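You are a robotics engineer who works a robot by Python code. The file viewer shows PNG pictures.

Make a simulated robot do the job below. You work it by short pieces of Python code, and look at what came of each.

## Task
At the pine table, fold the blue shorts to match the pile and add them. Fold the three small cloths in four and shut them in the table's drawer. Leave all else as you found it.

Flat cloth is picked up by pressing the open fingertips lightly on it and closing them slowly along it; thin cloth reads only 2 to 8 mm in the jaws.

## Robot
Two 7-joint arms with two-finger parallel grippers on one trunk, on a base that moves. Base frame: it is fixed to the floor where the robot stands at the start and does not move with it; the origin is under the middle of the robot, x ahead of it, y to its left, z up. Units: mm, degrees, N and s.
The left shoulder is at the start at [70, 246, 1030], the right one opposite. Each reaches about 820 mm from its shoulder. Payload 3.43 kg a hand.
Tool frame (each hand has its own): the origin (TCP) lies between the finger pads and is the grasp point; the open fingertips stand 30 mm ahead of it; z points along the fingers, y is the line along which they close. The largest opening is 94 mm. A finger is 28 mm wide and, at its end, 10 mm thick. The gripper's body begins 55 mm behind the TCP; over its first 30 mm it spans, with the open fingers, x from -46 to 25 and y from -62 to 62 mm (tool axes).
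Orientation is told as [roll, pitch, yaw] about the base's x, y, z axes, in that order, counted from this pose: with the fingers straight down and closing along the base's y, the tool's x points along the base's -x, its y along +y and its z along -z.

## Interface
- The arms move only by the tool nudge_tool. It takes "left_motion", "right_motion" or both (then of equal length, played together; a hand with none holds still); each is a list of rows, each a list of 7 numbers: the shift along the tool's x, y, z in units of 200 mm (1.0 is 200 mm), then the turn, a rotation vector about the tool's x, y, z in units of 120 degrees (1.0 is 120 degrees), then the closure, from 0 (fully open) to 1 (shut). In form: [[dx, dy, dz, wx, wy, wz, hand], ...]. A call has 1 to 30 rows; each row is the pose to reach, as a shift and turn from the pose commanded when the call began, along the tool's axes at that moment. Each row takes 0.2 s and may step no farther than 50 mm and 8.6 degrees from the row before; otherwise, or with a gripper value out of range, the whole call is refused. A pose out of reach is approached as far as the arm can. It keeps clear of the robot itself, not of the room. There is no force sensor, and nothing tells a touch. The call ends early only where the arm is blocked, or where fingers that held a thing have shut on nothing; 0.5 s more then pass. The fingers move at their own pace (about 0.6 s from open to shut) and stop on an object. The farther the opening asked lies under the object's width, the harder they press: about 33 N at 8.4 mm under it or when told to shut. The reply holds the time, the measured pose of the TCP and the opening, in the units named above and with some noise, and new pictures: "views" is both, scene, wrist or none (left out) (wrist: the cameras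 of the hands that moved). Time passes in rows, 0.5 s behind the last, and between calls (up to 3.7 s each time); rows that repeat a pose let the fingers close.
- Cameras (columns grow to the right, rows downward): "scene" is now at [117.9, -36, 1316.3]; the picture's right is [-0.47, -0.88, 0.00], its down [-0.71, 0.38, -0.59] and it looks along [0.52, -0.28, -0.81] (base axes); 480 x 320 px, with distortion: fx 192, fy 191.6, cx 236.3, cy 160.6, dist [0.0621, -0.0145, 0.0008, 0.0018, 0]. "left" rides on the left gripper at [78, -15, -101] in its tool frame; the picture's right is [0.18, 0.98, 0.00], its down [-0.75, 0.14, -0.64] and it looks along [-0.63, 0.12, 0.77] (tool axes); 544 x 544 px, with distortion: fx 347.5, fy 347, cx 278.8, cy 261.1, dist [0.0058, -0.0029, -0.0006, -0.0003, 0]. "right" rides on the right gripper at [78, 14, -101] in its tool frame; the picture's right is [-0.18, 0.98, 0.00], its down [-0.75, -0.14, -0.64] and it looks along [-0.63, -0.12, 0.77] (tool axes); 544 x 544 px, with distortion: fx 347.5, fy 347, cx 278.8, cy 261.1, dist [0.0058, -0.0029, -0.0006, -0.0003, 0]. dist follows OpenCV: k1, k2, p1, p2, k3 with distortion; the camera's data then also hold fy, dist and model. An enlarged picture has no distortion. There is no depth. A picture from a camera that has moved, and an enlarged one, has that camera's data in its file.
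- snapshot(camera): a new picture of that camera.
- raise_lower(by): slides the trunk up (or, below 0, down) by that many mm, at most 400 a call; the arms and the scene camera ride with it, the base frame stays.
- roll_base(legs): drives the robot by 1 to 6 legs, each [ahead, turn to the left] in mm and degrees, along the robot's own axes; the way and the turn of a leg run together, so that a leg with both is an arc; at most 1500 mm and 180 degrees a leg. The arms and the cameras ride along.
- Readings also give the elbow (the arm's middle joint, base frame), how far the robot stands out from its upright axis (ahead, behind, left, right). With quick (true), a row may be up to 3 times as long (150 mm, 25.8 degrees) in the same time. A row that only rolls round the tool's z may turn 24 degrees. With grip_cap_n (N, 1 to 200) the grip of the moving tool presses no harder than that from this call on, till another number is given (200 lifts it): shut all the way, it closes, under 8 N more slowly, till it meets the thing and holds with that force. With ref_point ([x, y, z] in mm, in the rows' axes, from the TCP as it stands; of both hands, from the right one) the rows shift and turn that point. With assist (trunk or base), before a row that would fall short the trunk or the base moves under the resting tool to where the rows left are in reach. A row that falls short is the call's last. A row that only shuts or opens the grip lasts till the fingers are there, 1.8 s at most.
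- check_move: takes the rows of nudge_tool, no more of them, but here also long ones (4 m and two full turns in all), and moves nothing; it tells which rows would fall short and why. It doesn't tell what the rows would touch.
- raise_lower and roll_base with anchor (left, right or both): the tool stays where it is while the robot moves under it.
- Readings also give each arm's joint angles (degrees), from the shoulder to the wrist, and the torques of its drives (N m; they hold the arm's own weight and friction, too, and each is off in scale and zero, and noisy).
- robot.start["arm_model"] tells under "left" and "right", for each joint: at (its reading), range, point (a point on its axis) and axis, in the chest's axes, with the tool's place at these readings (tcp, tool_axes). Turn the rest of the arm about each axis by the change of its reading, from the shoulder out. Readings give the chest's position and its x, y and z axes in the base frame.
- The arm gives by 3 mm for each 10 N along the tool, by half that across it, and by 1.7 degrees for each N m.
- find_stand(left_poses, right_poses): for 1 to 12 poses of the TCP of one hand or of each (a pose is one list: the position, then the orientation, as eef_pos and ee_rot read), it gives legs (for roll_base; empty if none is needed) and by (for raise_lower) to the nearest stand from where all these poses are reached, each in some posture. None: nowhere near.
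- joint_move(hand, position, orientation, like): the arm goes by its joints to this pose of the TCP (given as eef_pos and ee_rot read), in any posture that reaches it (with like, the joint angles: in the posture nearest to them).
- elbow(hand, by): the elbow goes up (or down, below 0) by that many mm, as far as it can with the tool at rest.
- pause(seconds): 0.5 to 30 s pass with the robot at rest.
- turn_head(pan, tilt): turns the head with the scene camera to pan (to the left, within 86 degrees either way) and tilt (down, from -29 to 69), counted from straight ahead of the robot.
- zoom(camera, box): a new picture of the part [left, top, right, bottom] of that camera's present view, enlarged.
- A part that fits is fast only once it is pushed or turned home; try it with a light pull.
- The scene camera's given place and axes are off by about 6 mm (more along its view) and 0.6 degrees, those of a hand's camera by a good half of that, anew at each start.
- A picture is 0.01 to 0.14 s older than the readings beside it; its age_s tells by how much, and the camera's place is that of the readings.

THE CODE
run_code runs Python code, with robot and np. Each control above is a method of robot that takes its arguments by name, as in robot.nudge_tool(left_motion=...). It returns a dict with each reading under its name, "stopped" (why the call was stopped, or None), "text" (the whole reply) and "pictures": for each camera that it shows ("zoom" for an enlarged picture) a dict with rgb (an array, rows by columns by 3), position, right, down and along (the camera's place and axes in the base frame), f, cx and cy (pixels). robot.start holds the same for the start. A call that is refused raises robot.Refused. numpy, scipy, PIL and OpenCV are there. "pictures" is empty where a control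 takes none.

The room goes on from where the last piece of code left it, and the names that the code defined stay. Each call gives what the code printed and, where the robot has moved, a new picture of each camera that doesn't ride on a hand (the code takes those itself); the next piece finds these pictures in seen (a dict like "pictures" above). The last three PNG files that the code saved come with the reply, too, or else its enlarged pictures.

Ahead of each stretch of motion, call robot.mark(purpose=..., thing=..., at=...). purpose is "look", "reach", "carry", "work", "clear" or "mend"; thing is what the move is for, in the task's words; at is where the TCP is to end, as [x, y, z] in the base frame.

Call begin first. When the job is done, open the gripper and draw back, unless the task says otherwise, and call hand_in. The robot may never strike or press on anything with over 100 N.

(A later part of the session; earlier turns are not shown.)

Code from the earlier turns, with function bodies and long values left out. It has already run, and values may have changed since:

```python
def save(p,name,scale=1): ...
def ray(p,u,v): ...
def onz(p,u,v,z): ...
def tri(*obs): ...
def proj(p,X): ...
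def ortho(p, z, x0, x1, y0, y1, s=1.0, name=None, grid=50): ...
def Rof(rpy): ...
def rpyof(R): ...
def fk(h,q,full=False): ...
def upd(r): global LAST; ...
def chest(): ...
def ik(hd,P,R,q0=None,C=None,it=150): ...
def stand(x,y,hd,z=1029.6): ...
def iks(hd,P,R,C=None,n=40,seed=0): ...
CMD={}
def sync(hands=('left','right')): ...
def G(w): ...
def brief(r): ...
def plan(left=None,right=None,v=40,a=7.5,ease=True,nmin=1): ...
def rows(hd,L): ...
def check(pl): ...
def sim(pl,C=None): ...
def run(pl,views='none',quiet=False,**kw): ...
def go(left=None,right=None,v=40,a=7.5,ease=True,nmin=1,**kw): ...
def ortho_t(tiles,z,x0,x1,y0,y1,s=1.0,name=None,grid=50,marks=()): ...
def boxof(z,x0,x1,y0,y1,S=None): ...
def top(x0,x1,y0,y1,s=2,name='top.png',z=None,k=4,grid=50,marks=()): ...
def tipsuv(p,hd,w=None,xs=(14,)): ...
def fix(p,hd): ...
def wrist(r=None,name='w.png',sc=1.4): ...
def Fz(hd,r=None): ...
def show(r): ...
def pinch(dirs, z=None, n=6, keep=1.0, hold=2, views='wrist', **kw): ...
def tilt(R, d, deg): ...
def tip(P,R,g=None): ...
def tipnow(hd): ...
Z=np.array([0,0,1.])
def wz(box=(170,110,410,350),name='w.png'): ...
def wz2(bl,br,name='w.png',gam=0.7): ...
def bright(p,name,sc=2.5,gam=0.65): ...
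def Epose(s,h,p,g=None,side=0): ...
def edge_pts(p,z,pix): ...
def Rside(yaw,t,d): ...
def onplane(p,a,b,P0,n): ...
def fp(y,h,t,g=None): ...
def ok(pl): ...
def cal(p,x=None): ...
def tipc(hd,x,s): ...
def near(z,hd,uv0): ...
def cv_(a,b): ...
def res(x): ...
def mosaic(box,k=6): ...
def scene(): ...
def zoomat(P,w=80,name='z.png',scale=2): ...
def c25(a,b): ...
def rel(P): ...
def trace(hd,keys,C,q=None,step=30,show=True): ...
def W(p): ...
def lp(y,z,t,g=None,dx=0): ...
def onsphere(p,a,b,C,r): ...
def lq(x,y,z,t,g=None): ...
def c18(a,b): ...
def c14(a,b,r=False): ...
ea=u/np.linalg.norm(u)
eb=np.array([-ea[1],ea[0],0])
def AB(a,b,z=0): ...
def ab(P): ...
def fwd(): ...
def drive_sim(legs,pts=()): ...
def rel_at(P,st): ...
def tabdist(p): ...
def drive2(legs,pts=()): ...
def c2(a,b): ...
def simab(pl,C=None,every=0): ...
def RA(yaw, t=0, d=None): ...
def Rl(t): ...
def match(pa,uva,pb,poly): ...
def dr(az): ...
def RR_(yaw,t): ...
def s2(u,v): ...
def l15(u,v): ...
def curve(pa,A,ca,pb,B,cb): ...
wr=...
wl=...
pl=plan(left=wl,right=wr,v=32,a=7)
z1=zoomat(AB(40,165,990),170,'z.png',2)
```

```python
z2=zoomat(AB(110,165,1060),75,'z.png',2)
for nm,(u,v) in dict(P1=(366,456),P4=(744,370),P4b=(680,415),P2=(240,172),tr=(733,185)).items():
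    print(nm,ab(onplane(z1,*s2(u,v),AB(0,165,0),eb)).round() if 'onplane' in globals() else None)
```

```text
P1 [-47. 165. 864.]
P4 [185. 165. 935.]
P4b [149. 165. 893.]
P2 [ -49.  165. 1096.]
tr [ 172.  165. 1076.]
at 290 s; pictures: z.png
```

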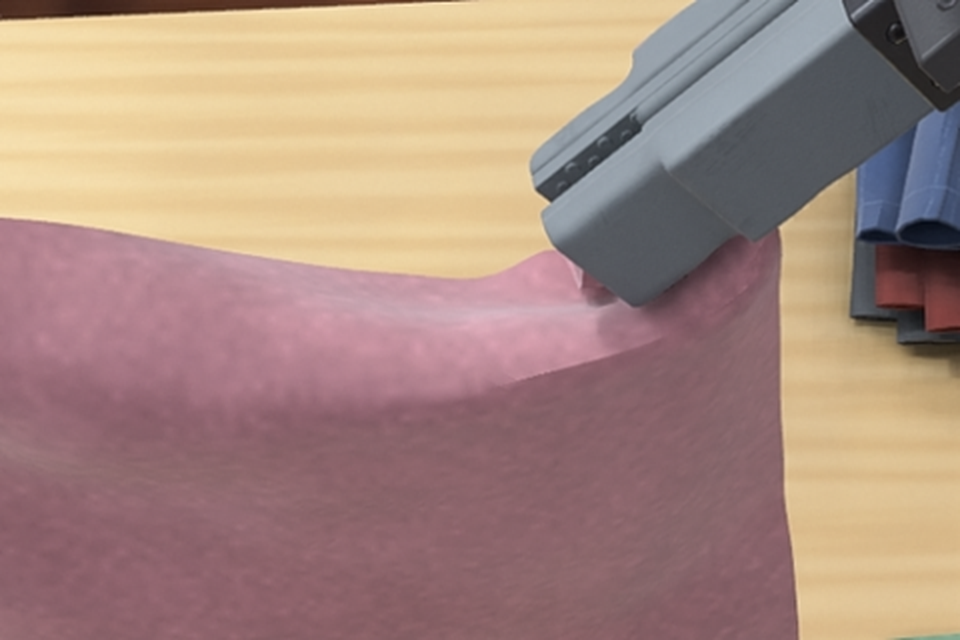

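```python
def lowest(P,R,g=1):
    w=94*(1-g)/2
    pts={'tip':[(x,y,30) for x in(-14,14) for y in(-w-10,w+10)],'fing':[(x,y,-5) for x in(-14,14) for y in(-w-20,w+20)],
         'body':[(x,y,z) for x in(-46,25) for y in(-62,62) for z in(-55,-85)],'cam':[(x,y,z) for x in(60,108) for y in(-35,35) for z in(-85,-130)]}
    return {k:round(float((P+np.array(v)@R.T)[:,2].min()),1) for k,v in pts.items()}
Rl=RR_(0,21);Rr=RR_(5,-50)
path=[(105,1040),(85,1020),(125,987),(200,935),(238,900)]
wl=[tip(AB(-62,b,z),Rl,1) for b,z in path]
wr=[tip(AB(132,b,z+10),Rr,1) for b,z in path]
pl=plan(left=wl,right=wr,v=[40,25,25,28,25]);simab(pl);ok(pl);print(len(pl['left']))
robot.mark(purpose='work',thing='pink cloth: first fold',at=pl['left'][-1][0].tolist())
r=run(pl)
z1=zoomat(AB(50,190,830),150,'z.png',2)
L,R=wrist(None,'w.png')
```

```text
left end q [91. 48. 82. 85. 85. 84. 99.] worst 0.2 elbow ab [-387. -137. 1145.] [-319.  -44. 1199.] max dq 8.0
right end q [102.  28.  55.  77.   1. -54. 106.] worst 0.3 elbow ab [ 481.  -87. 1186.] [ 554.    4. 1289.] max dq 9.0
12
t 293.1 stop None
 left [522.7, -223.3, 928.2] [0.0, -21.0, -5.9] w 2.1 q [91, 48, 82, 86, 84, 84, 100] el [247.0, -477.0, 1145.0]
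 right [749.2, -244.0, 929.0] [-0.2, 50.4, -1.3] w 5.2 q [102, 28, 55, 77, 2, -54, 106] el [1050.0, -513.0, 1185.0]
 base [654.1, -809.8, 84.1] chest z 1145.1
left joints allow a turn about the tool's z of: [270.0, -70.0]
right joints allow a turn about the tool's z of: [90.0, -320.0]
at 293 s; pictures: scene, z.png, w.png
```

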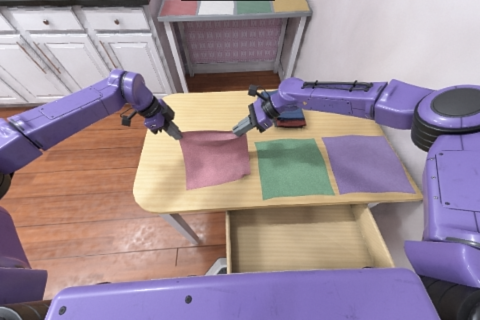

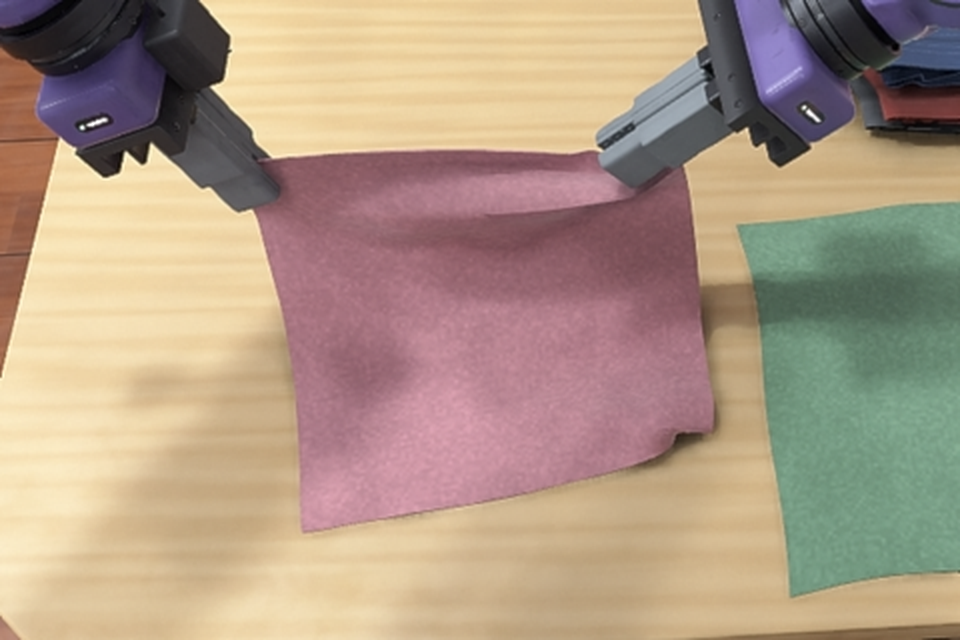

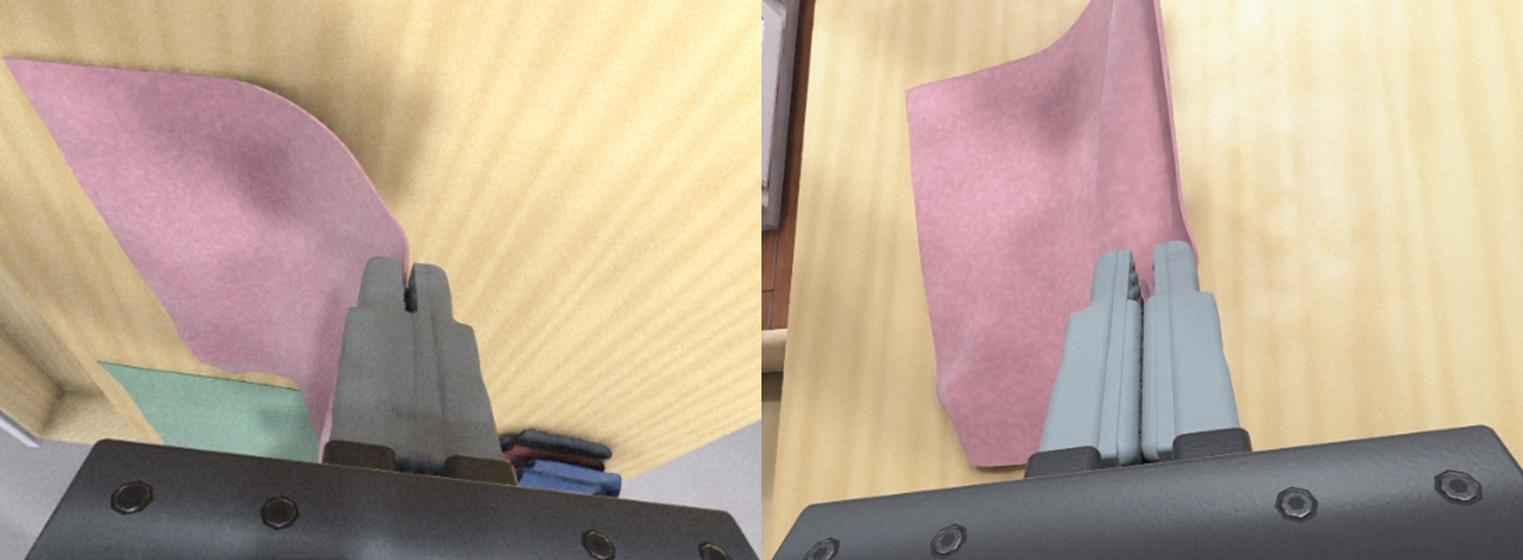

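```python
z2=zoomat(AB(150,130,805),50,'z.png',2)
for nm,(u,v) in dict(P1=(303,532),mid=(500,499),t1=(640,463),t2=(713,432),g1=(790,597),g2=(738,226)).items():
    print(nm,ab(onz(z1,*s2(u,v),803)).round())
```

```text
P1 [-48.  73. 803.]
mid [ 61.  87. 803.]
t1 [141. 105. 803.]
t2 [184. 122. 803.]
g1 [216.  20. 803.]
g2 [214. 271. 803.]
at 293 s; pictures: z.png
```

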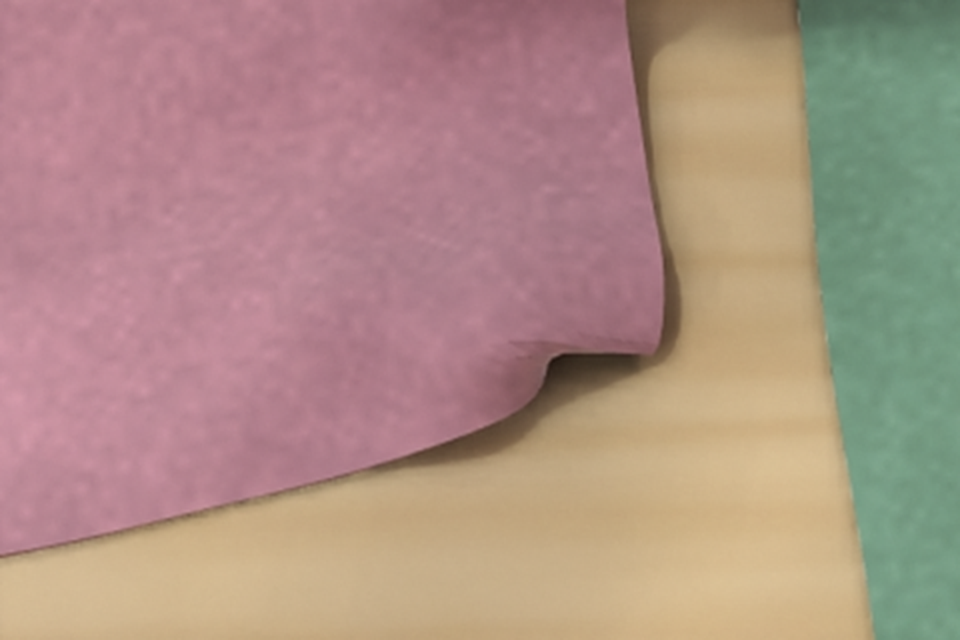

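```python
def Rleft(yaw,t1,t2):   # lean t1 toward own +a, then t2 toward own +b
    return tilt(RR_(yaw,t1),dr(yaw+90),t2) if t2 else RR_(yaw,t1)
def gp(P,R): return (np.array(P)-15*R[:,2]+14*R[:,0],R,1)   # TCP from grip point
wl=[tip(AB(-56,185,887),Rleft(4,18,8),1),tip(AB(-47,132,850),Rleft(9,14,18),1),tip(AB(-40,99,818),Rleft(12,12,25),1)]
wr=[gp(AB(155,200,897),RR_(18,-50)),gp(AB(160,155,858),RR_(33,-48)),gp(AB(161,127,826),RR_(44,-46))]
print(ab(CMD['right'][0]+15*CMD['right'][1][:,2]-14*CMD['right'][1][:,0]))
print(lowest(*wl[-1]),lowest(*wr[-1]))
pl=plan(left=wl,right=wr,v=22,a=6);simab(pl);ok(pl);print(len(pl['left']))
r=run(pl)
z1=zoomat(AB(60,150,810),120,'z.png',2)
L,R=wrist(None,'w.png')
```

```text
[152.41172371 239.78579443 908.91719194]
{'tip': 811.1, 'fing': 837.9, 'body': 862.4, 'cam': 884.8} {'tip': 815.6, 'fing': 839.9, 'body': 851.6, 'cam': 948.7}
left end q [ 62.  64.  91. 135.  16.  81. 155.] worst 0.0 elbow ab [-373. -124. 1074.] [-328.  -51. 1145.] max dq 12.0
right end q [ 95.  23.  54.  78.  -3. -76.  90.] worst 0.1 elbow ab [ 460.    4. 1151.] [ 484.   16. 1186.] max dq 3.0
10
t 296.4 stop None
 left [535.4, -377.5, 845.2] [25.6, -10.9, 0.9] w 1.8 q [82, 62, 70, 135, 20, 74, 165] el [193.0, -532.0, 1116.0]
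 right [744.5, -355.9, 846.7] [-0.2, 46.1, 37.8] w 5.2 q [95, 23, 54, 78, -3, -76, 90] el [1029.0, -499.0, 1152.0]
 base [654.1, -809.8, 84.1] chest z 1146.3
left joints allow a turn about the tool's z of: [360.0, -50.0]
right joints allow a turn about the tool's z of: [110.0, -310.0]
at 297 s; pictures: scene, z.png, w.png
```

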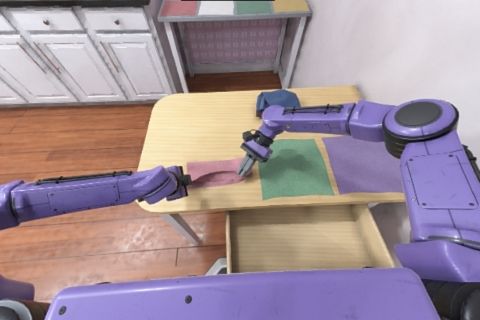

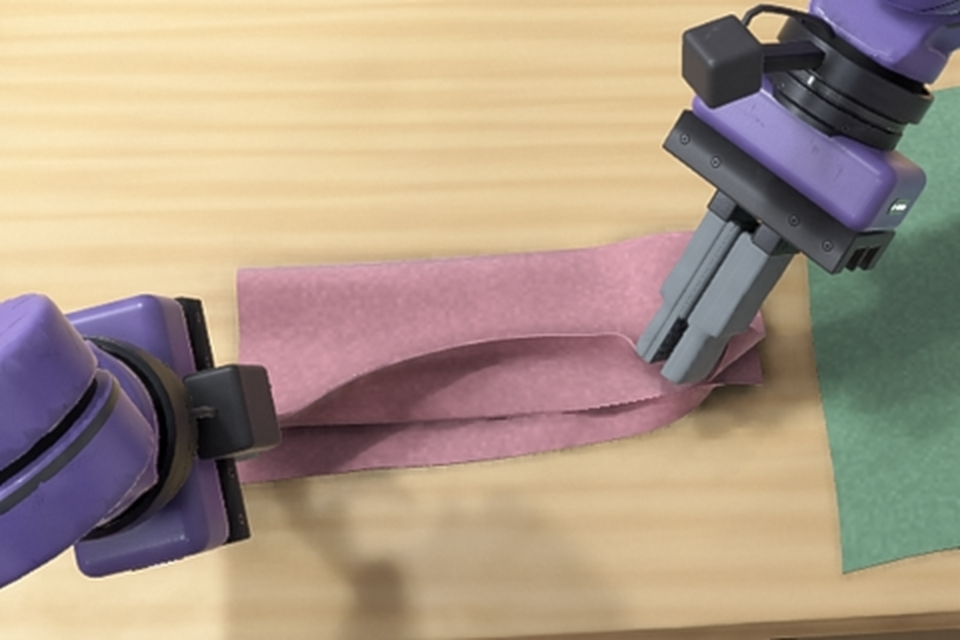

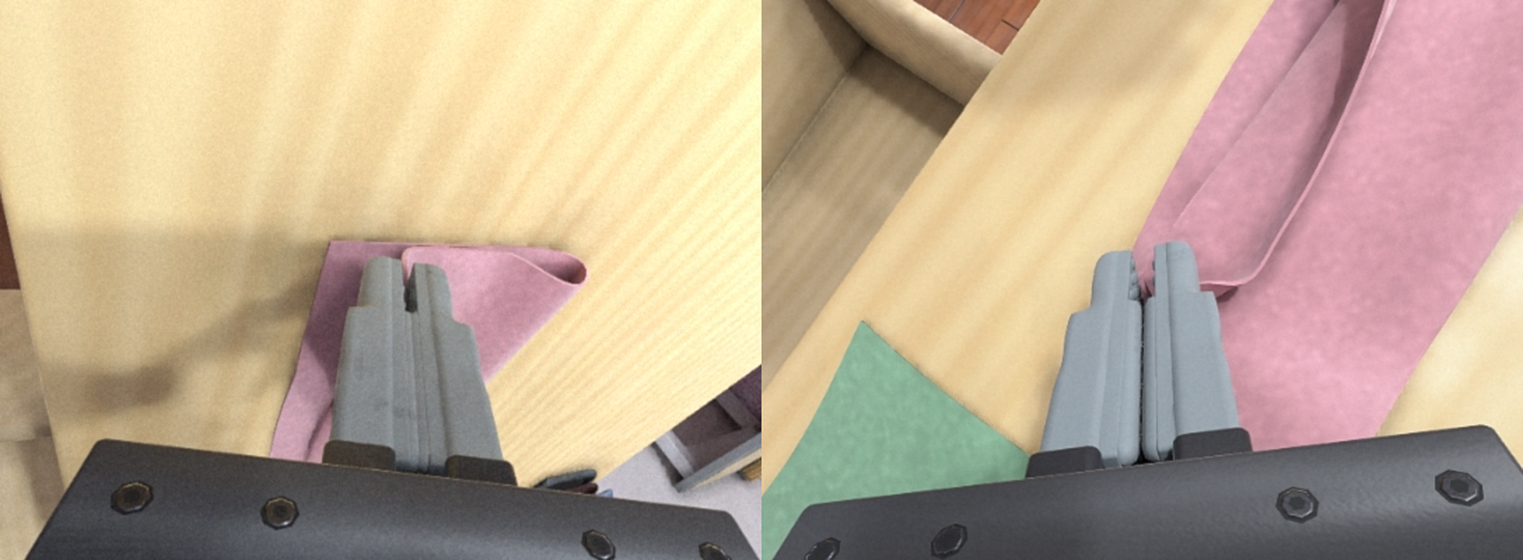

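```python
z2=zoomat(AB(150,135,815),55,'z.png',2)
Pz=wz2((200,140,440,380),(190,100,430,340),'w.png')
for nm,(u,v,z) in dict(cL=(238,269,810),cR=(690,232,812),P4=(762,384,804),lip=(500,420,810),edge=(500,340,825),bot=(500,459,803)).items():
    print(nm,ab(onz(z1,*s2(u,v),z)).round())
```

```text
cL [-55. 185. 810.]
cR [162. 193. 812.]
P4 [190. 113. 804.]
lip [ 70.  98. 810.]
edge [ 71. 131. 825.]
bot [ 69.  82. 803.]
at 297 s; pictures: z.png, w.png
```

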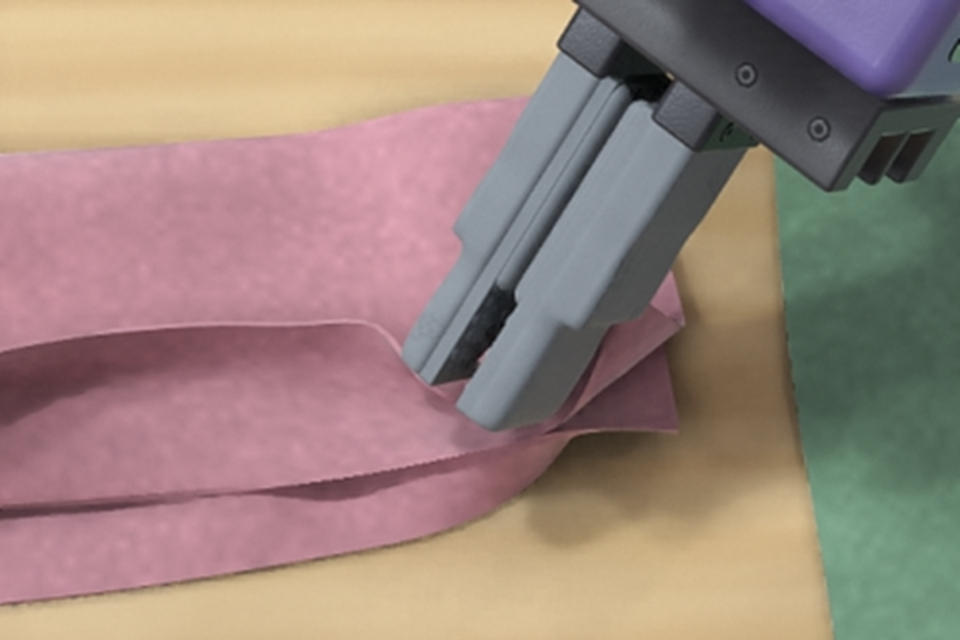

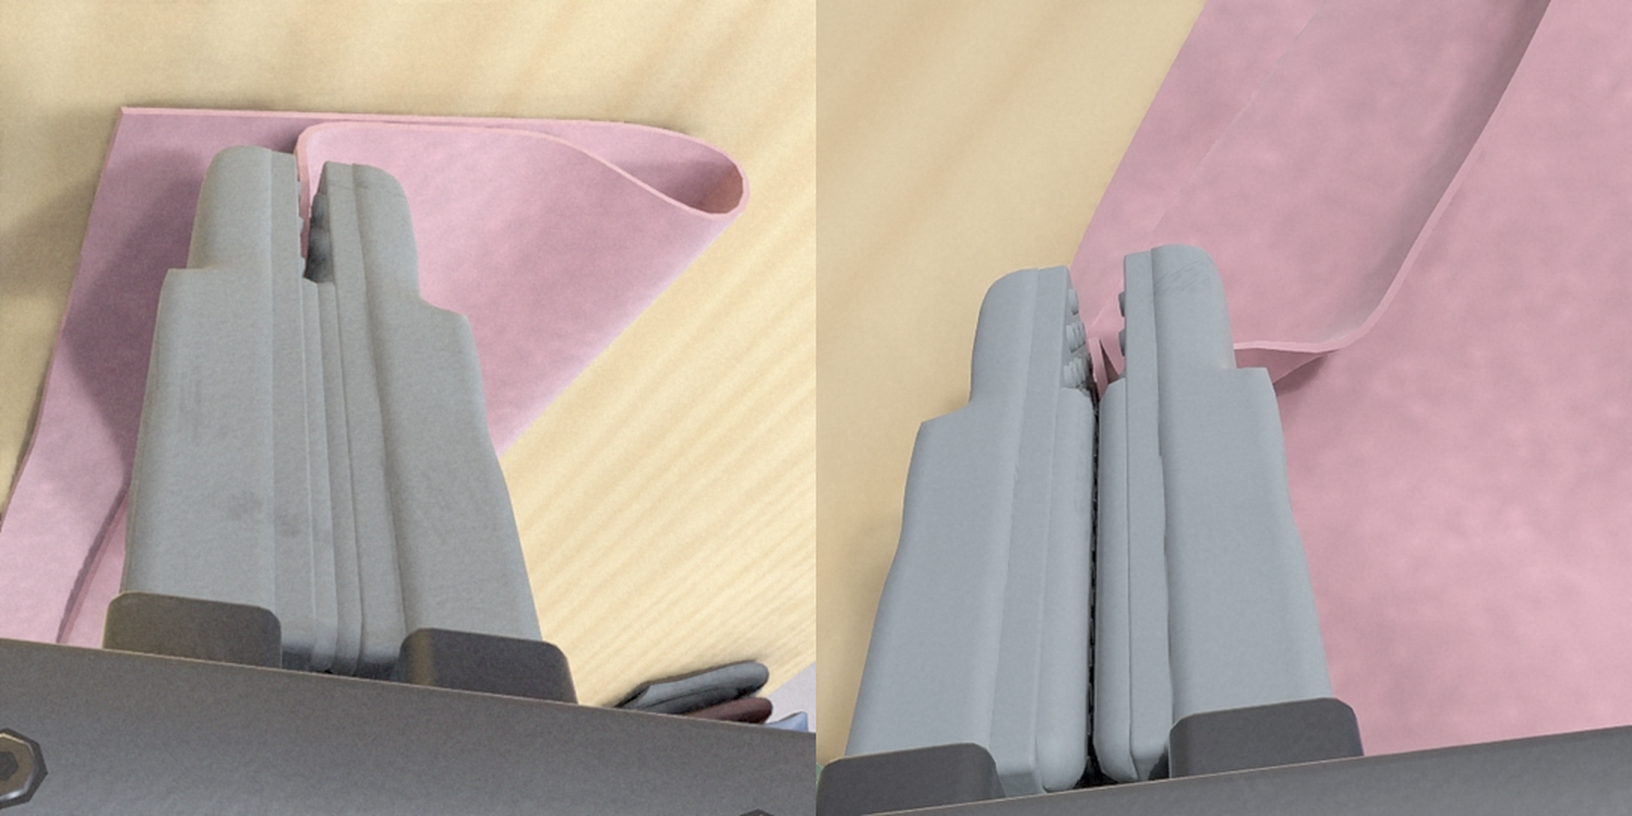

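```python
wl=[tip(AB(-52,170,872),Rleft(6,16,10),1),tip(AB(-60,238,872),Rleft(6,18,0),1),tip(AB(-53,170,885),Rleft(6,14,12),1),tip(AB(-46,120,872),Rleft(6,10,24),1),tip(AB(-43,99,849),Rleft(6,6,34),1),tip(AB(-41,87,822),Rleft(6,4,42),1)]
wr=[gp(AB(160,205,872),RR_(26,-48)),gp(AB(153,275,865),RR_(14,-50)),gp(AB(161,205,888),RR_(12,-50)),gp(AB(169,155,878),RR_(10,-50)),gp(AB(173,131,852),RR_(8,-50)),gp(AB(175,116,824),RR_(8,-50))]
print(lowest(*wl[-1]),lowest(*wr[-1]))
pl=plan(left=wl,right=wr,v=[32,28,28,26,18,14],a=6);simab(pl);ok(pl);print(len(pl['left']))
print([round(float(np.linalg.norm((l[0]+30*l[1][:,2])-(r_[0]+15*r_[1][:,2]-14*r_[1][:,0])))) for l,r_ in zip(pl['left'],pl['right'])])
```

```text
{'tip': 814.6, 'fing': 833.8, 'body': 842.2, 'cam': 878.2} {'tip': 814.4, 'fing': 836.9, 'body': 844.5, 'cam': 945.0}
left end q [ 45.  61.  95. 141. -21.  96. 151.] worst 0.3 elbow ab [-375. -140. 1032.] [-322.  -47. 1131.] max dq 15.0
right end q [100.  40.  48. 103.  -9. -35.  93.] worst 0.3 elbow ab [ 421.  -25. 1131.] [ 538.   25. 1191.] max dq 13.0
17
[206, 210, 214, 215, 216, 216, 217, 217, 217, 217, 218, 218, 218, 218, 218, 218, 218]
at 297 s; pictures: scene
```

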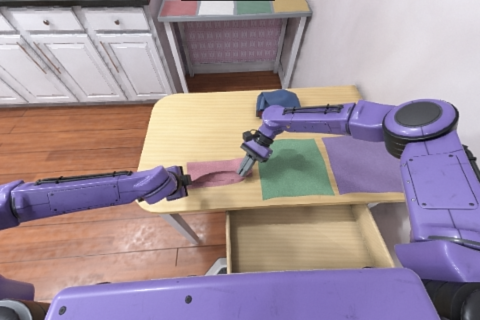

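```python
robot.mark(purpose='mend',thing='pink cloth: lay the first fold evenly',at=pl['left'][-1][0].tolist())
r=run(pl)
z1=zoomat(AB(60,150,810),120,'z.png',2)
Pz=wz2((150,100,470,420),(150,40,470,360),'w.png')
```

```text
t 300.9 stop None
 left [537.0, -396.8, 845.0] [42.1, -3.2, -2.9] w 1.8 q [78, 58, 64, 141, -14, 92, 168] el [206.1, -521.0, 1097.0]
 right [758.3, -368.9, 844.6] [0.5, 50.1, 2.2] w 5.2 q [100, 40, 48, 103, -9, -34, 92] el [1102.0, -547.0, 1167.0]
 base [654.1, -809.8, 84.1] chest z 1146.7
left joints allow a turn about the tool's z of: [260.0, -50.0]
right joints allow a turn about the tool's z of: [120.0, -310.0]
at 301 s; pictures: scene, z.png, w.png
```

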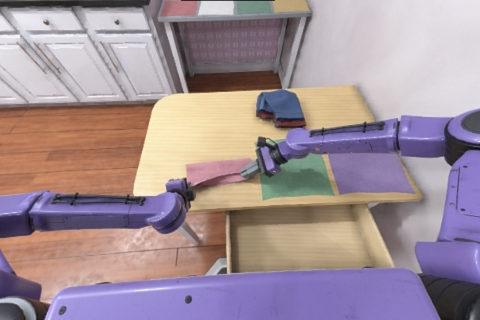

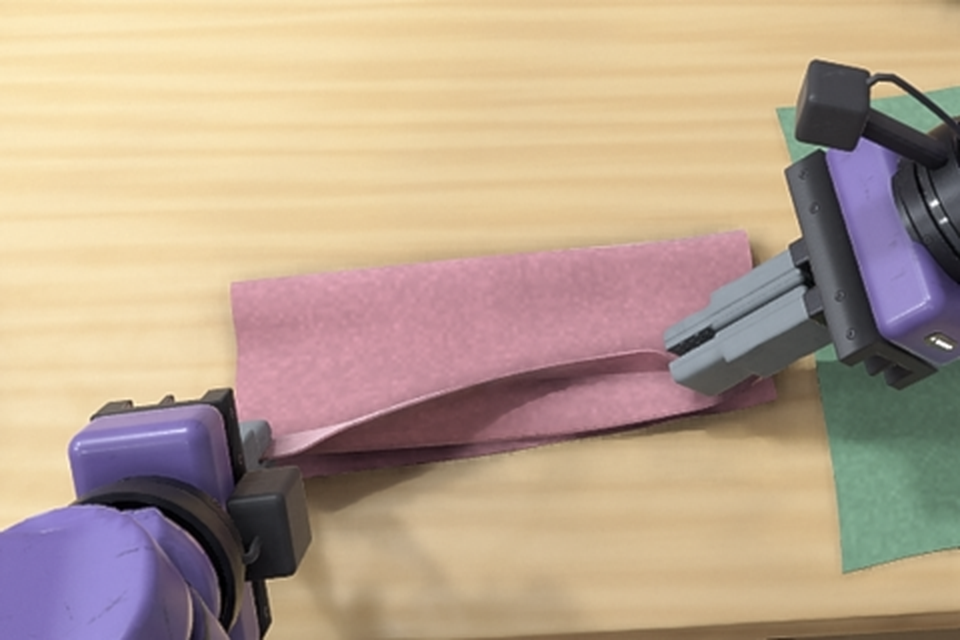

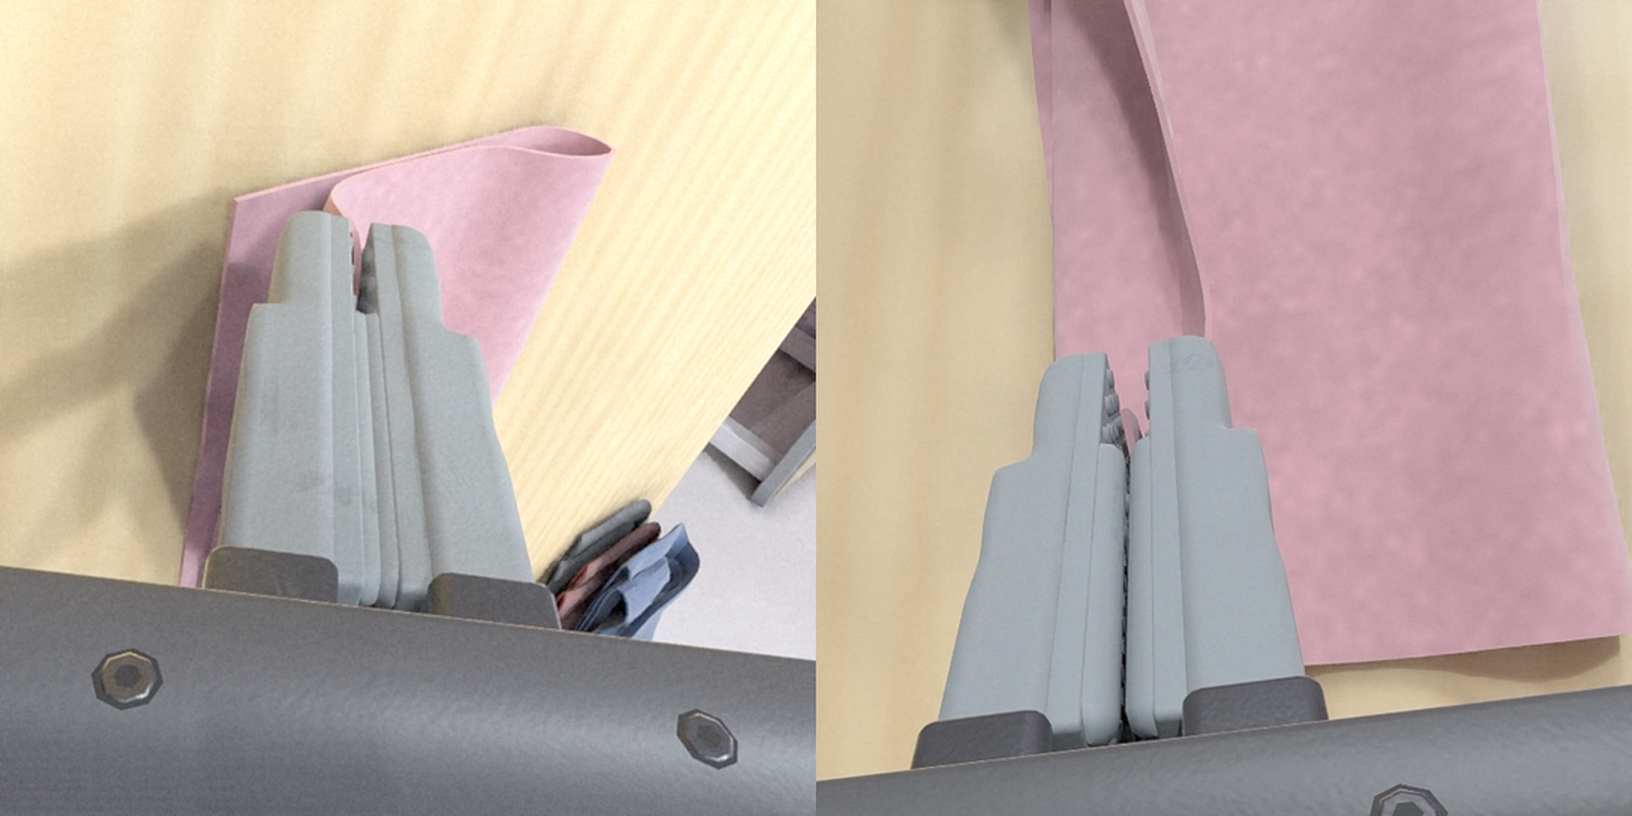

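```python
for nm,(u,v,z) in dict(cL=(231,282,810),cR=(747,230,810),P4=(776,400,804),lip=(560,432,810),bot=(400,468,803),bot2=(560,441,803)).items():
    print(nm,ab(onz(z1,*s2(u,v),z)).round())
print('P1',ab(onz(Pz[0],*l15(236,198),803)).round(),'crease',ab(onz(Pz[0],*l15(610,150),810)).round())
def r15(u,v): return l15(u-816,v)
curve(z1,[(500,375),(550,361),(600,354),(650,350)],s2,Pz[1],[(1128,0),(1160,100),(1185,200),(1210,290),(1208,335)],r15)
print('right crease',ab(onz(Pz[1],*r15(1630,610),808)).round(),ab(onz(Pz[1],*r15(1310,665),806)).round())
```

```text
cL [-58. 178. 810.]
cR [190. 194. 810.]
P4 [196. 104. 804.]
lip [ 97.  90. 810.]
bot [ 25.  80. 803.]
bot2 [ 96.  89. 803.]
P1 [-49.  75. 803.] crease [-50. 184. 810.]
(500, 375) [1128.    0.] [ 72. 111. 827.] 0.7
(550, 361) [1159.   96.] [ 94. 117. 829.] 0.0
(600, 354) [1193.  230.] [116. 122. 822.] 0.0
(650, 350) [1208.  335.] [138. 124. 822.] 1.5
right crease [184. 197. 808.] [193. 143. 806.]
at 301 s; pictures: none, as the robot has not moved
```

```python
def Rright(yaw,t1,t2): return tilt(RR_(yaw,t1),dr(yaw+90),t2) if t2 else RR_(yaw,t1)
wl=[tip(AB(-50,160,872),Rleft(6,10,22),1),tip(AB(-60,240,872),Rleft(6,14,4),1),tip(AB(-52,175,884),Rleft(6,10,14),1),tip(AB(-44,135,868),Rleft(6,6,26),1),tip(AB(-40,113,842),Rleft(6,4,36),1),tip(AB(-38,105,818),Rleft(6,3,42),1)]
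wr=[gp(AB(166,195,875),Rright(40,-46,0)),gp(AB(155,278,866),Rright(75,-40,0)),gp(AB(166,205,888),Rright(105,-32,8)),gp(AB(176,160,874),Rright(122,-26,18)),gp(AB(180,136,848),Rright(132,-22,25)),gp(AB(182,126,826),Rright(136,-20,30))]
print(lowest(*wl[-1]),lowest(*wr[-1]),(wr[-1][1][:,2]@ea,wr[-1][1][:,2]@eb))
pl=plan(left=wl,right=wr,v=[32,28,28,26,18,14],a=7.5);simab(pl);ok(pl);print(len(pl['left']))
print([round(float(np.linalg.norm((l[0]+30*l[1][:,2])-(r_[0]+15*r_[1][:,2]-14*r_[1][:,0])))) for l,r_ in zip(pl['left'],pl['right'])])
print(min(min(lowest(*w).values()) for w in pl['right']))
```

```text
{'tip': 810.8, 'fing': 830.0, 'body': 838.6, 'cam': 875.7} {'tip': 808.8, 'fing': 832.3, 'body': 842.5, 'cam': 911.8} (np.float64(-0.08035397073205838), np.float64(-0.5755663065346813))
left end q [ 48.  58.  94. 137. -19.  96. 151.] worst 0.2 elbow ab [-370. -126. 1030.] [-315.  -47. 1098.] max dq 13.0
right end q [109.  -2.  25.  71.  17. -88.  -3.] worst 52.8 elbow ab [ 282.  -20. 1094.] [ 529.   29. 1242.] max dq 35.0
right hand would fall short: row 8, 9, 10, 11, 12, 13 (row 8: the arm is stretched; short by 21.0 mm and 7.0 degrees; another posture of the arm reaches the last pose; with assist the robot looks for a place from which the rows are in reach)
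Traceback (most recent call last):
  File "code131", line 6, in <module>
    pl=plan(left=wl,right=wr,v=[32,28,28,26,18,14],a=7.5);simab(pl);ok(pl);print(len(pl['left']))
                                                                    ~~^^^^
  File "code46", line 5, in ok
    print(r['text']);raise RuntimeError('not in reach')
                     ^^^^^^^^^^^^^^^^^^^^^^^^^^^^^^^^^^
RuntimeError: not in reach
at 301 s; pictures: scene
```

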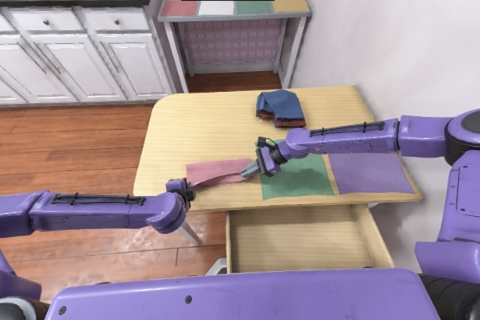

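```python
wr=[gp(AB(166,195,875),Rright(38,-34,0)),gp(AB(155,278,866),Rright(70,-8,0)),gp(AB(166,205,888),Rright(100,-10,8)),gp(AB(176,160,874),Rright(118,-12,18)),gp(AB(180,136,848),Rright(128,-14,26)),gp(AB(182,126,826),Rright(133,-14,32))]
print(lowest(*wr[-1]))
pl=plan(left=wl,right=wr,v=[32,28,28,26,18,14],a=7.8);simab(pl);ok(pl);print(len(pl['left']))
print([round(float(np.linalg.norm((l[0]+30*l[1][:,2])-(r_[0]+15*r_[1][:,2]-14*r_[1][:,0])))) for l,r_ in zip(pl['left'],pl['right'])])
print(min(min(lowest(*w).values()) for w in pl['right']))
```

```text
{'tip': 808.4, 'fing': 831.9, 'body': 844.2, 'cam': 904.9}
left end q [ 48.  58.  94. 137. -19.  96. 151.] worst 0.3 elbow ab [-370. -126. 1030.] [-317.  -49. 1099.] max dq 13.0
right end q [ 92.  23.  61.  77. -20. -92.  20.] worst 0.1 elbow ab [ 337.  -18. 1144.] [ 527.   29. 1220.] max dq 10.0
22
[218, 218, 218, 219, 219, 219, 219, 219, 219, 219, 218, 218, 219, 220, 220, 221, 221, 221, 221, 221, 221, 221]
808.4
at 301 s; pictures: scene
```

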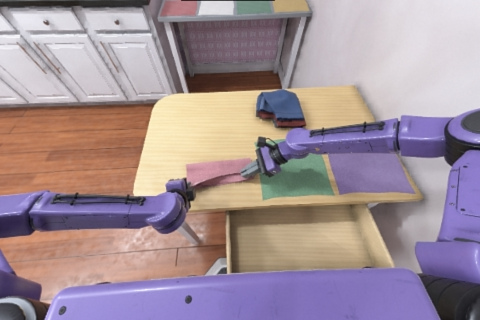

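```python
pl=plan(left=wl[:2],right=[wr[0],gp(AB(155,278,866),Rright(80,-8,0))],v=32,a=7.8);ok(pl)
robot.mark(purpose='mend',thing='pink cloth: lay the first fold evenly',at=wl[-1][0].tolist())
r=run(pl)
z1=zoomat(AB(60,190,820),130,'z.png',2)
L,R=wrist(None,'w.png')
```

```text
t 303.8 stop None
 left [531.9, -225.3, 900.2] [4.2, -14.4, -1.1] w 1.8 q [87, 47, 84, 90, 72, 81, 114] el [251.0, -475.0, 1133.0]
 right [744.9, -217.4, 884.6] [1.2, 8.3, 74.2] w 5.2 q [100, -2, 50, 47, -20, -88, 72] el [907.0, -475.0, 1175.0]
 base [654.1, -809.8, 84.1] chest z 1145.7
left joints allow a turn about the tool's z of: [280.0, -60.0]
right joints allow a turn about the tool's z of: [110.0, -260.0]
at 304 s; pictures: scene, z.png, w.png
```

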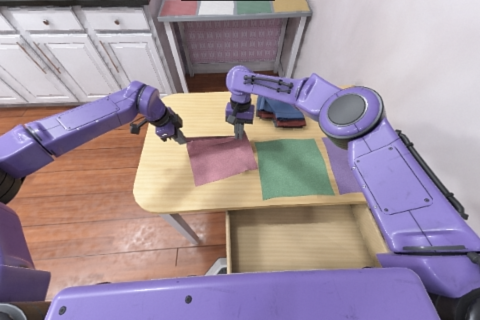

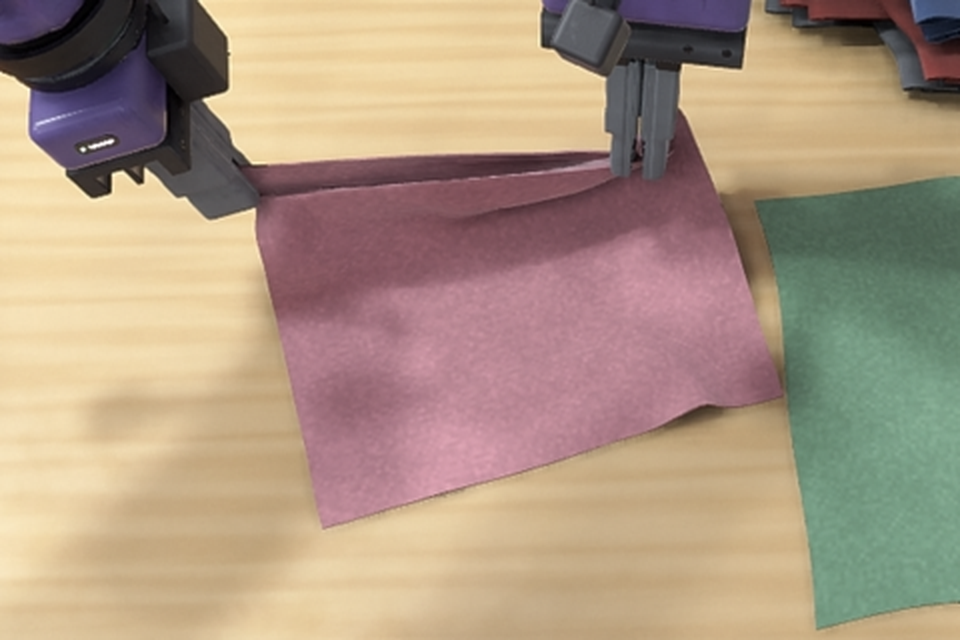

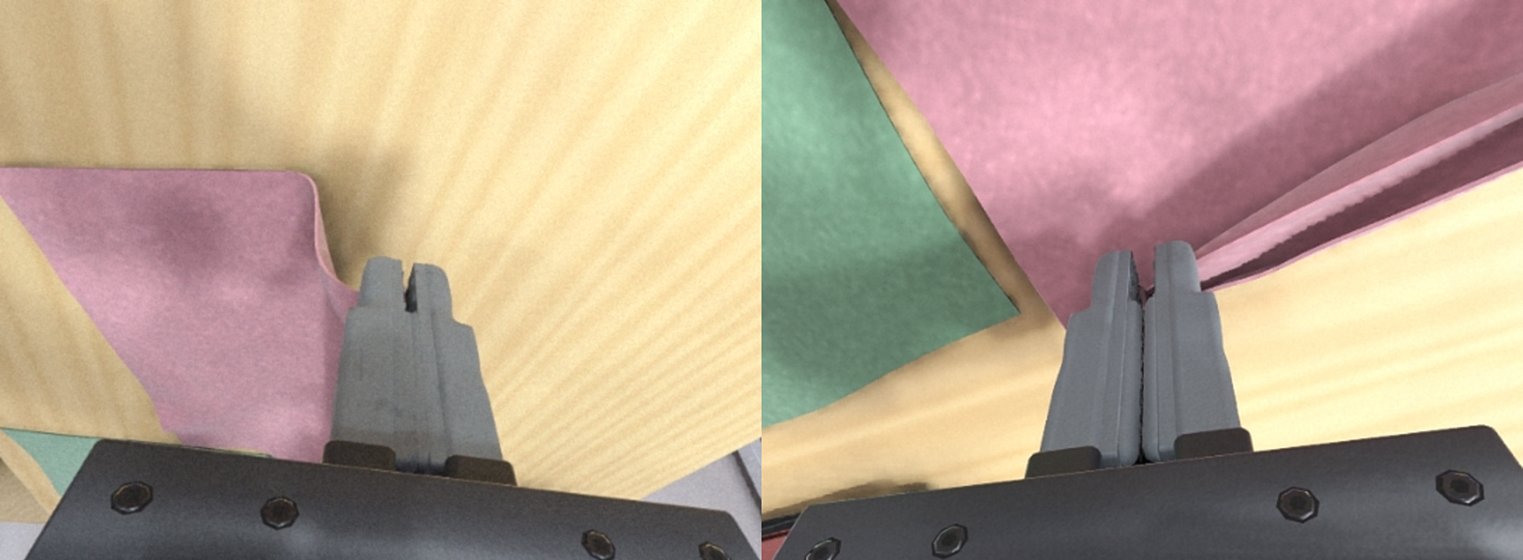

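```python
za=zoomat(AB(-45,235,870),50,'za.png',2)
zb=zoomat(AB(150,275,860),50,'zb.png',2)
for nm,(u,v,z) in dict(P1=(323,528,803),mid=(550,463,803),P4=(781,396,804),g2=(756,201,803),g1=(817,629,803)).items():
    print(nm,ab(onz(z1,*s2(u,v),z)).round())
```

```text
P1 [-17.  85. 803.]
mid [ 95. 114. 803.]
P4 [214. 145. 804.]
g2 [214. 272. 803.]
g1 [217.  20. 803.]
at 304 s; pictures: za.png, zb.png
```

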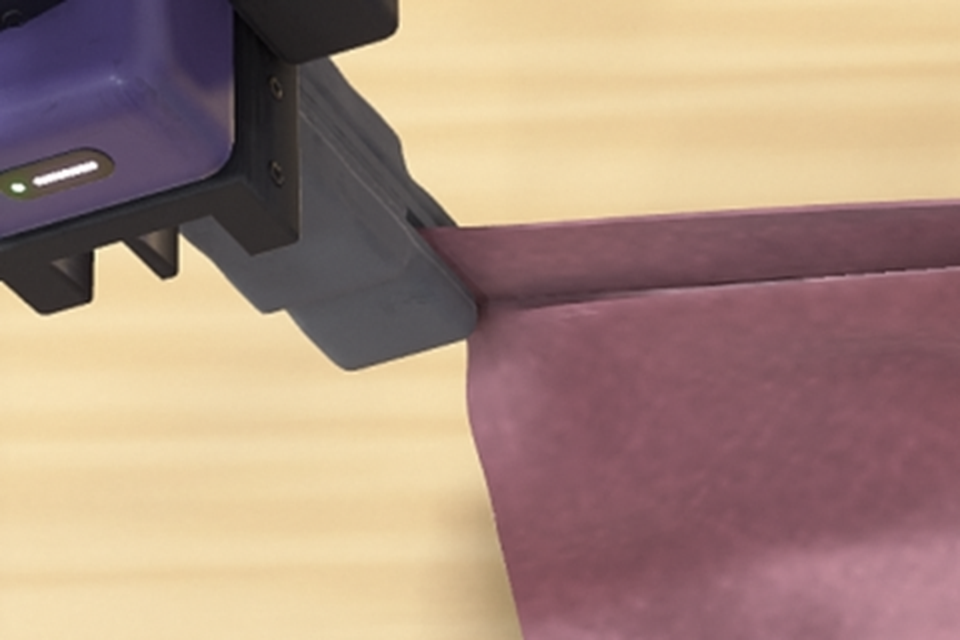

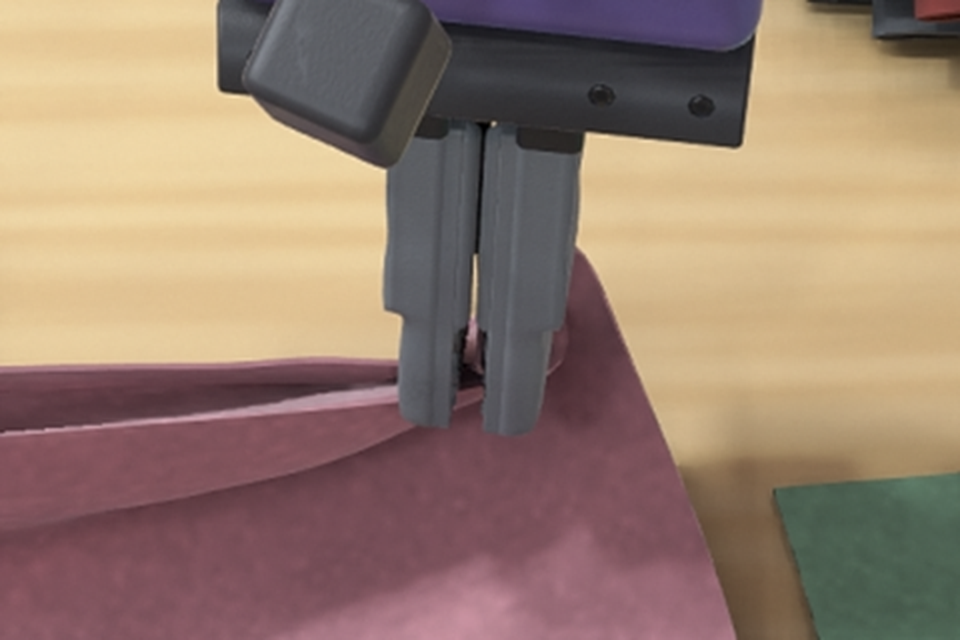

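```python
wl=[tip(AB(-64,290,848),Rleft(8,14,6),1),tip(AB(-72,333,815),Rleft(12,14,10),1)]
wr=[gp(AB(141,330,852),Rright(84,14,0)),gp(AB(124,378,834),Rright(88,32,0))]
print(lowest(*wl[-1]),lowest(*wr[-1]))
pl=plan(left=wl,right=wr,v=22,a=7);simab(pl);ok(pl);print(len(pl['left']))
print([round(float(np.linalg.norm((l[0]+30*l[1][:,2])-(r_[0]+15*r_[1][:,2]-14*r_[1][:,0])))) for l,r_ in zip(pl['left'],pl['right'])])
robot.mark(purpose='mend',thing='pink cloth: lay it flat',at=wl[-1][0].tolist())
r=run(pl)
z1=zoomat(AB(60,260,810),130,'z.png',2)
L,R=wrist(None,'w.png')
```

```text
{'tip': 809.9, 'fing': 841.6, 'body': 879.5, 'cam': 893.1} {'tip': 806.4, 'fing': 836.1, 'body': 872.7, 'cam': 854.2}
left end q [ 81.  34.  85.  65.  72.  71. 111.] worst 0.2 elbow ab [-313.  -38. 1101.] [-262.   -7. 1132.] max dq 4.0
right end q [ 99. -12.  31.  49. -60. -43.  77.] worst 0.0 elbow ab [ 290.   20. 1165.] [ 335.   27. 1186.] max dq 8.0
7
[217, 214, 211, 208, 205, 203, 202]
t 305.8 stop None
 left [527.2, -135.3, 843.4] [10.2, -14.1, 3.6] w 1.8 q [81, 34, 84, 65, 72, 71, 112] el [308.0, -447.0, 1101.0]
 right [728.6, -122.8, 841.1] [0.3, -32.1, 82.0] w 5.2 q [99, -13, 31, 49, -59, -42, 77] el [860.0, -478.0, 1166.0]
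 base [654.1, -809.8, 84.1] chest z 1145.4
left joints allow a turn about the tool's z of: [280.0, -60.0]
right joints allow a turn about the tool's z of: [110.0, -250.0]
at 306 s; pictures: scene, z.png, w.png
```

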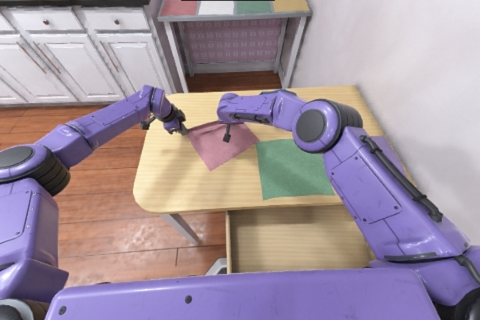

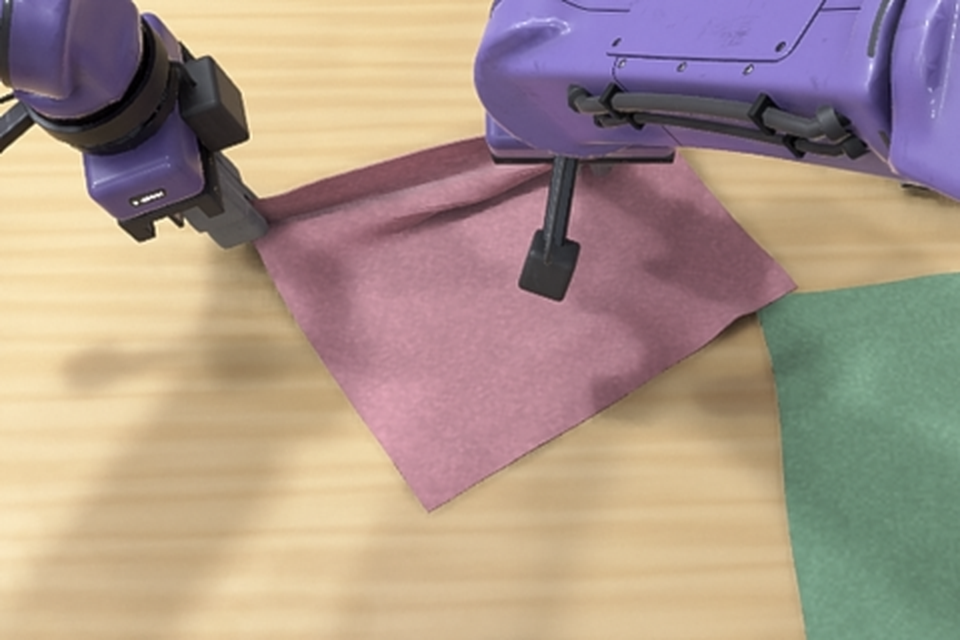

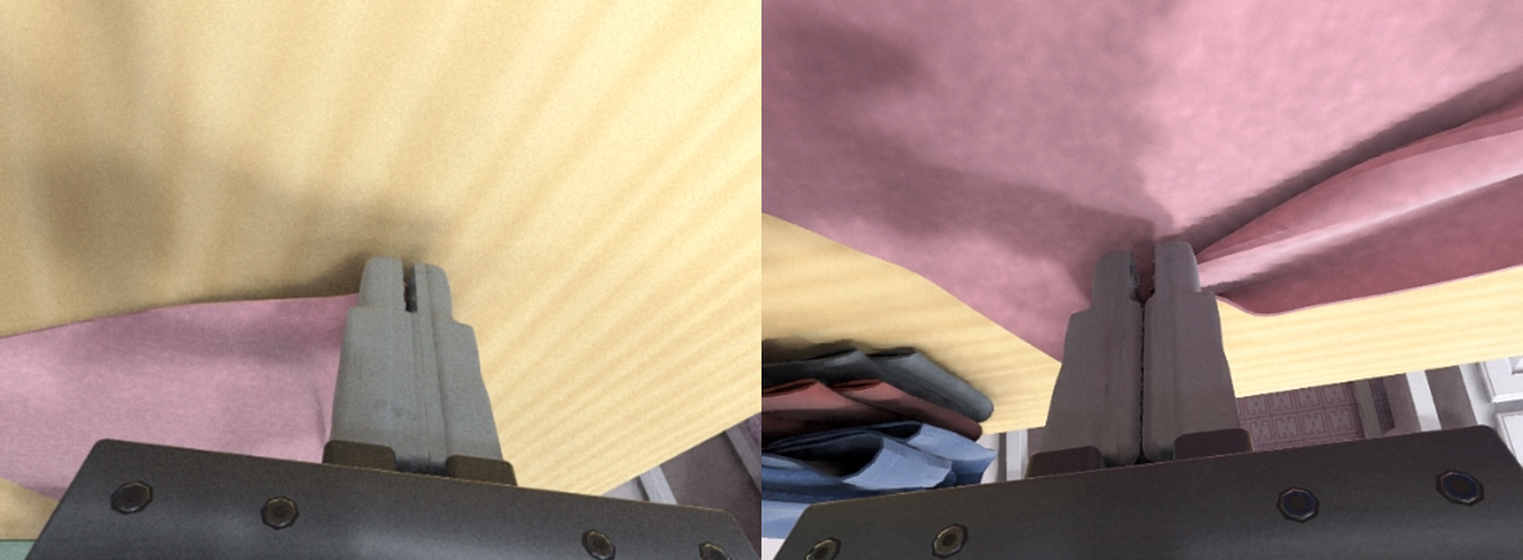

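```python
PL,RL,_=CMD['left'];PR,RR,_=CMD['right']
d=-24*ea-6*eb
pl=plan(left=[(PL+d,RL,1)],right=[(PR+d+4*Z,RR,1)],v=15)
for h,w in(('left',24),('right',34)):
    P,R,_=pl[h][-1];pl[h]+=[(P,R,G(w)),(P+3*Z,R,G(w))]
r=run(pl,quiet=True)
PL,RL,gl=CMD['left'];PR,RR,gr=CMD['right']
pl=plan(left=[(PL+35*Z-8*ea,RL,gl),tip(AB(-95,270,905),RA(20),G(50))],right=[(PR+40*Z,RR,gr),tip(AB(190,300,925),RR_(110,8),G(50))])
ok(pl)
robot.mark(purpose='clear',thing='pink cloth',at=pl['right'][-1][0].tolist())
r=run(pl)
z1=zoomat(AB(50,290,805),130,'z.png',2)
L,R=wrist(None,'w.png')
```

```text
t 309.2 stop None
 left [503.2, -189.0, 934.8] [0.1, 0.1, 14.1] w 50.2 q [97, 37, 76, 76, 68, 98, 118] el [296.0, -450.0, 1170.0]
 right [791.2, -191.7, 955.1] [0.3, -8.4, 104.0] w 48.4 q [112, 11, 52, 66, -38, -74, 44] el [968.0, -494.0, 1236.0]
 base [654.1, -809.8, 84.1] chest z 1146.8
left joints allow a turn about the tool's z of: [290.0, -60.0]
right joints allow a turn about the tool's z of: [160.0, -230.0]
at 309 s; pictures: scene, z.png, w.png
```

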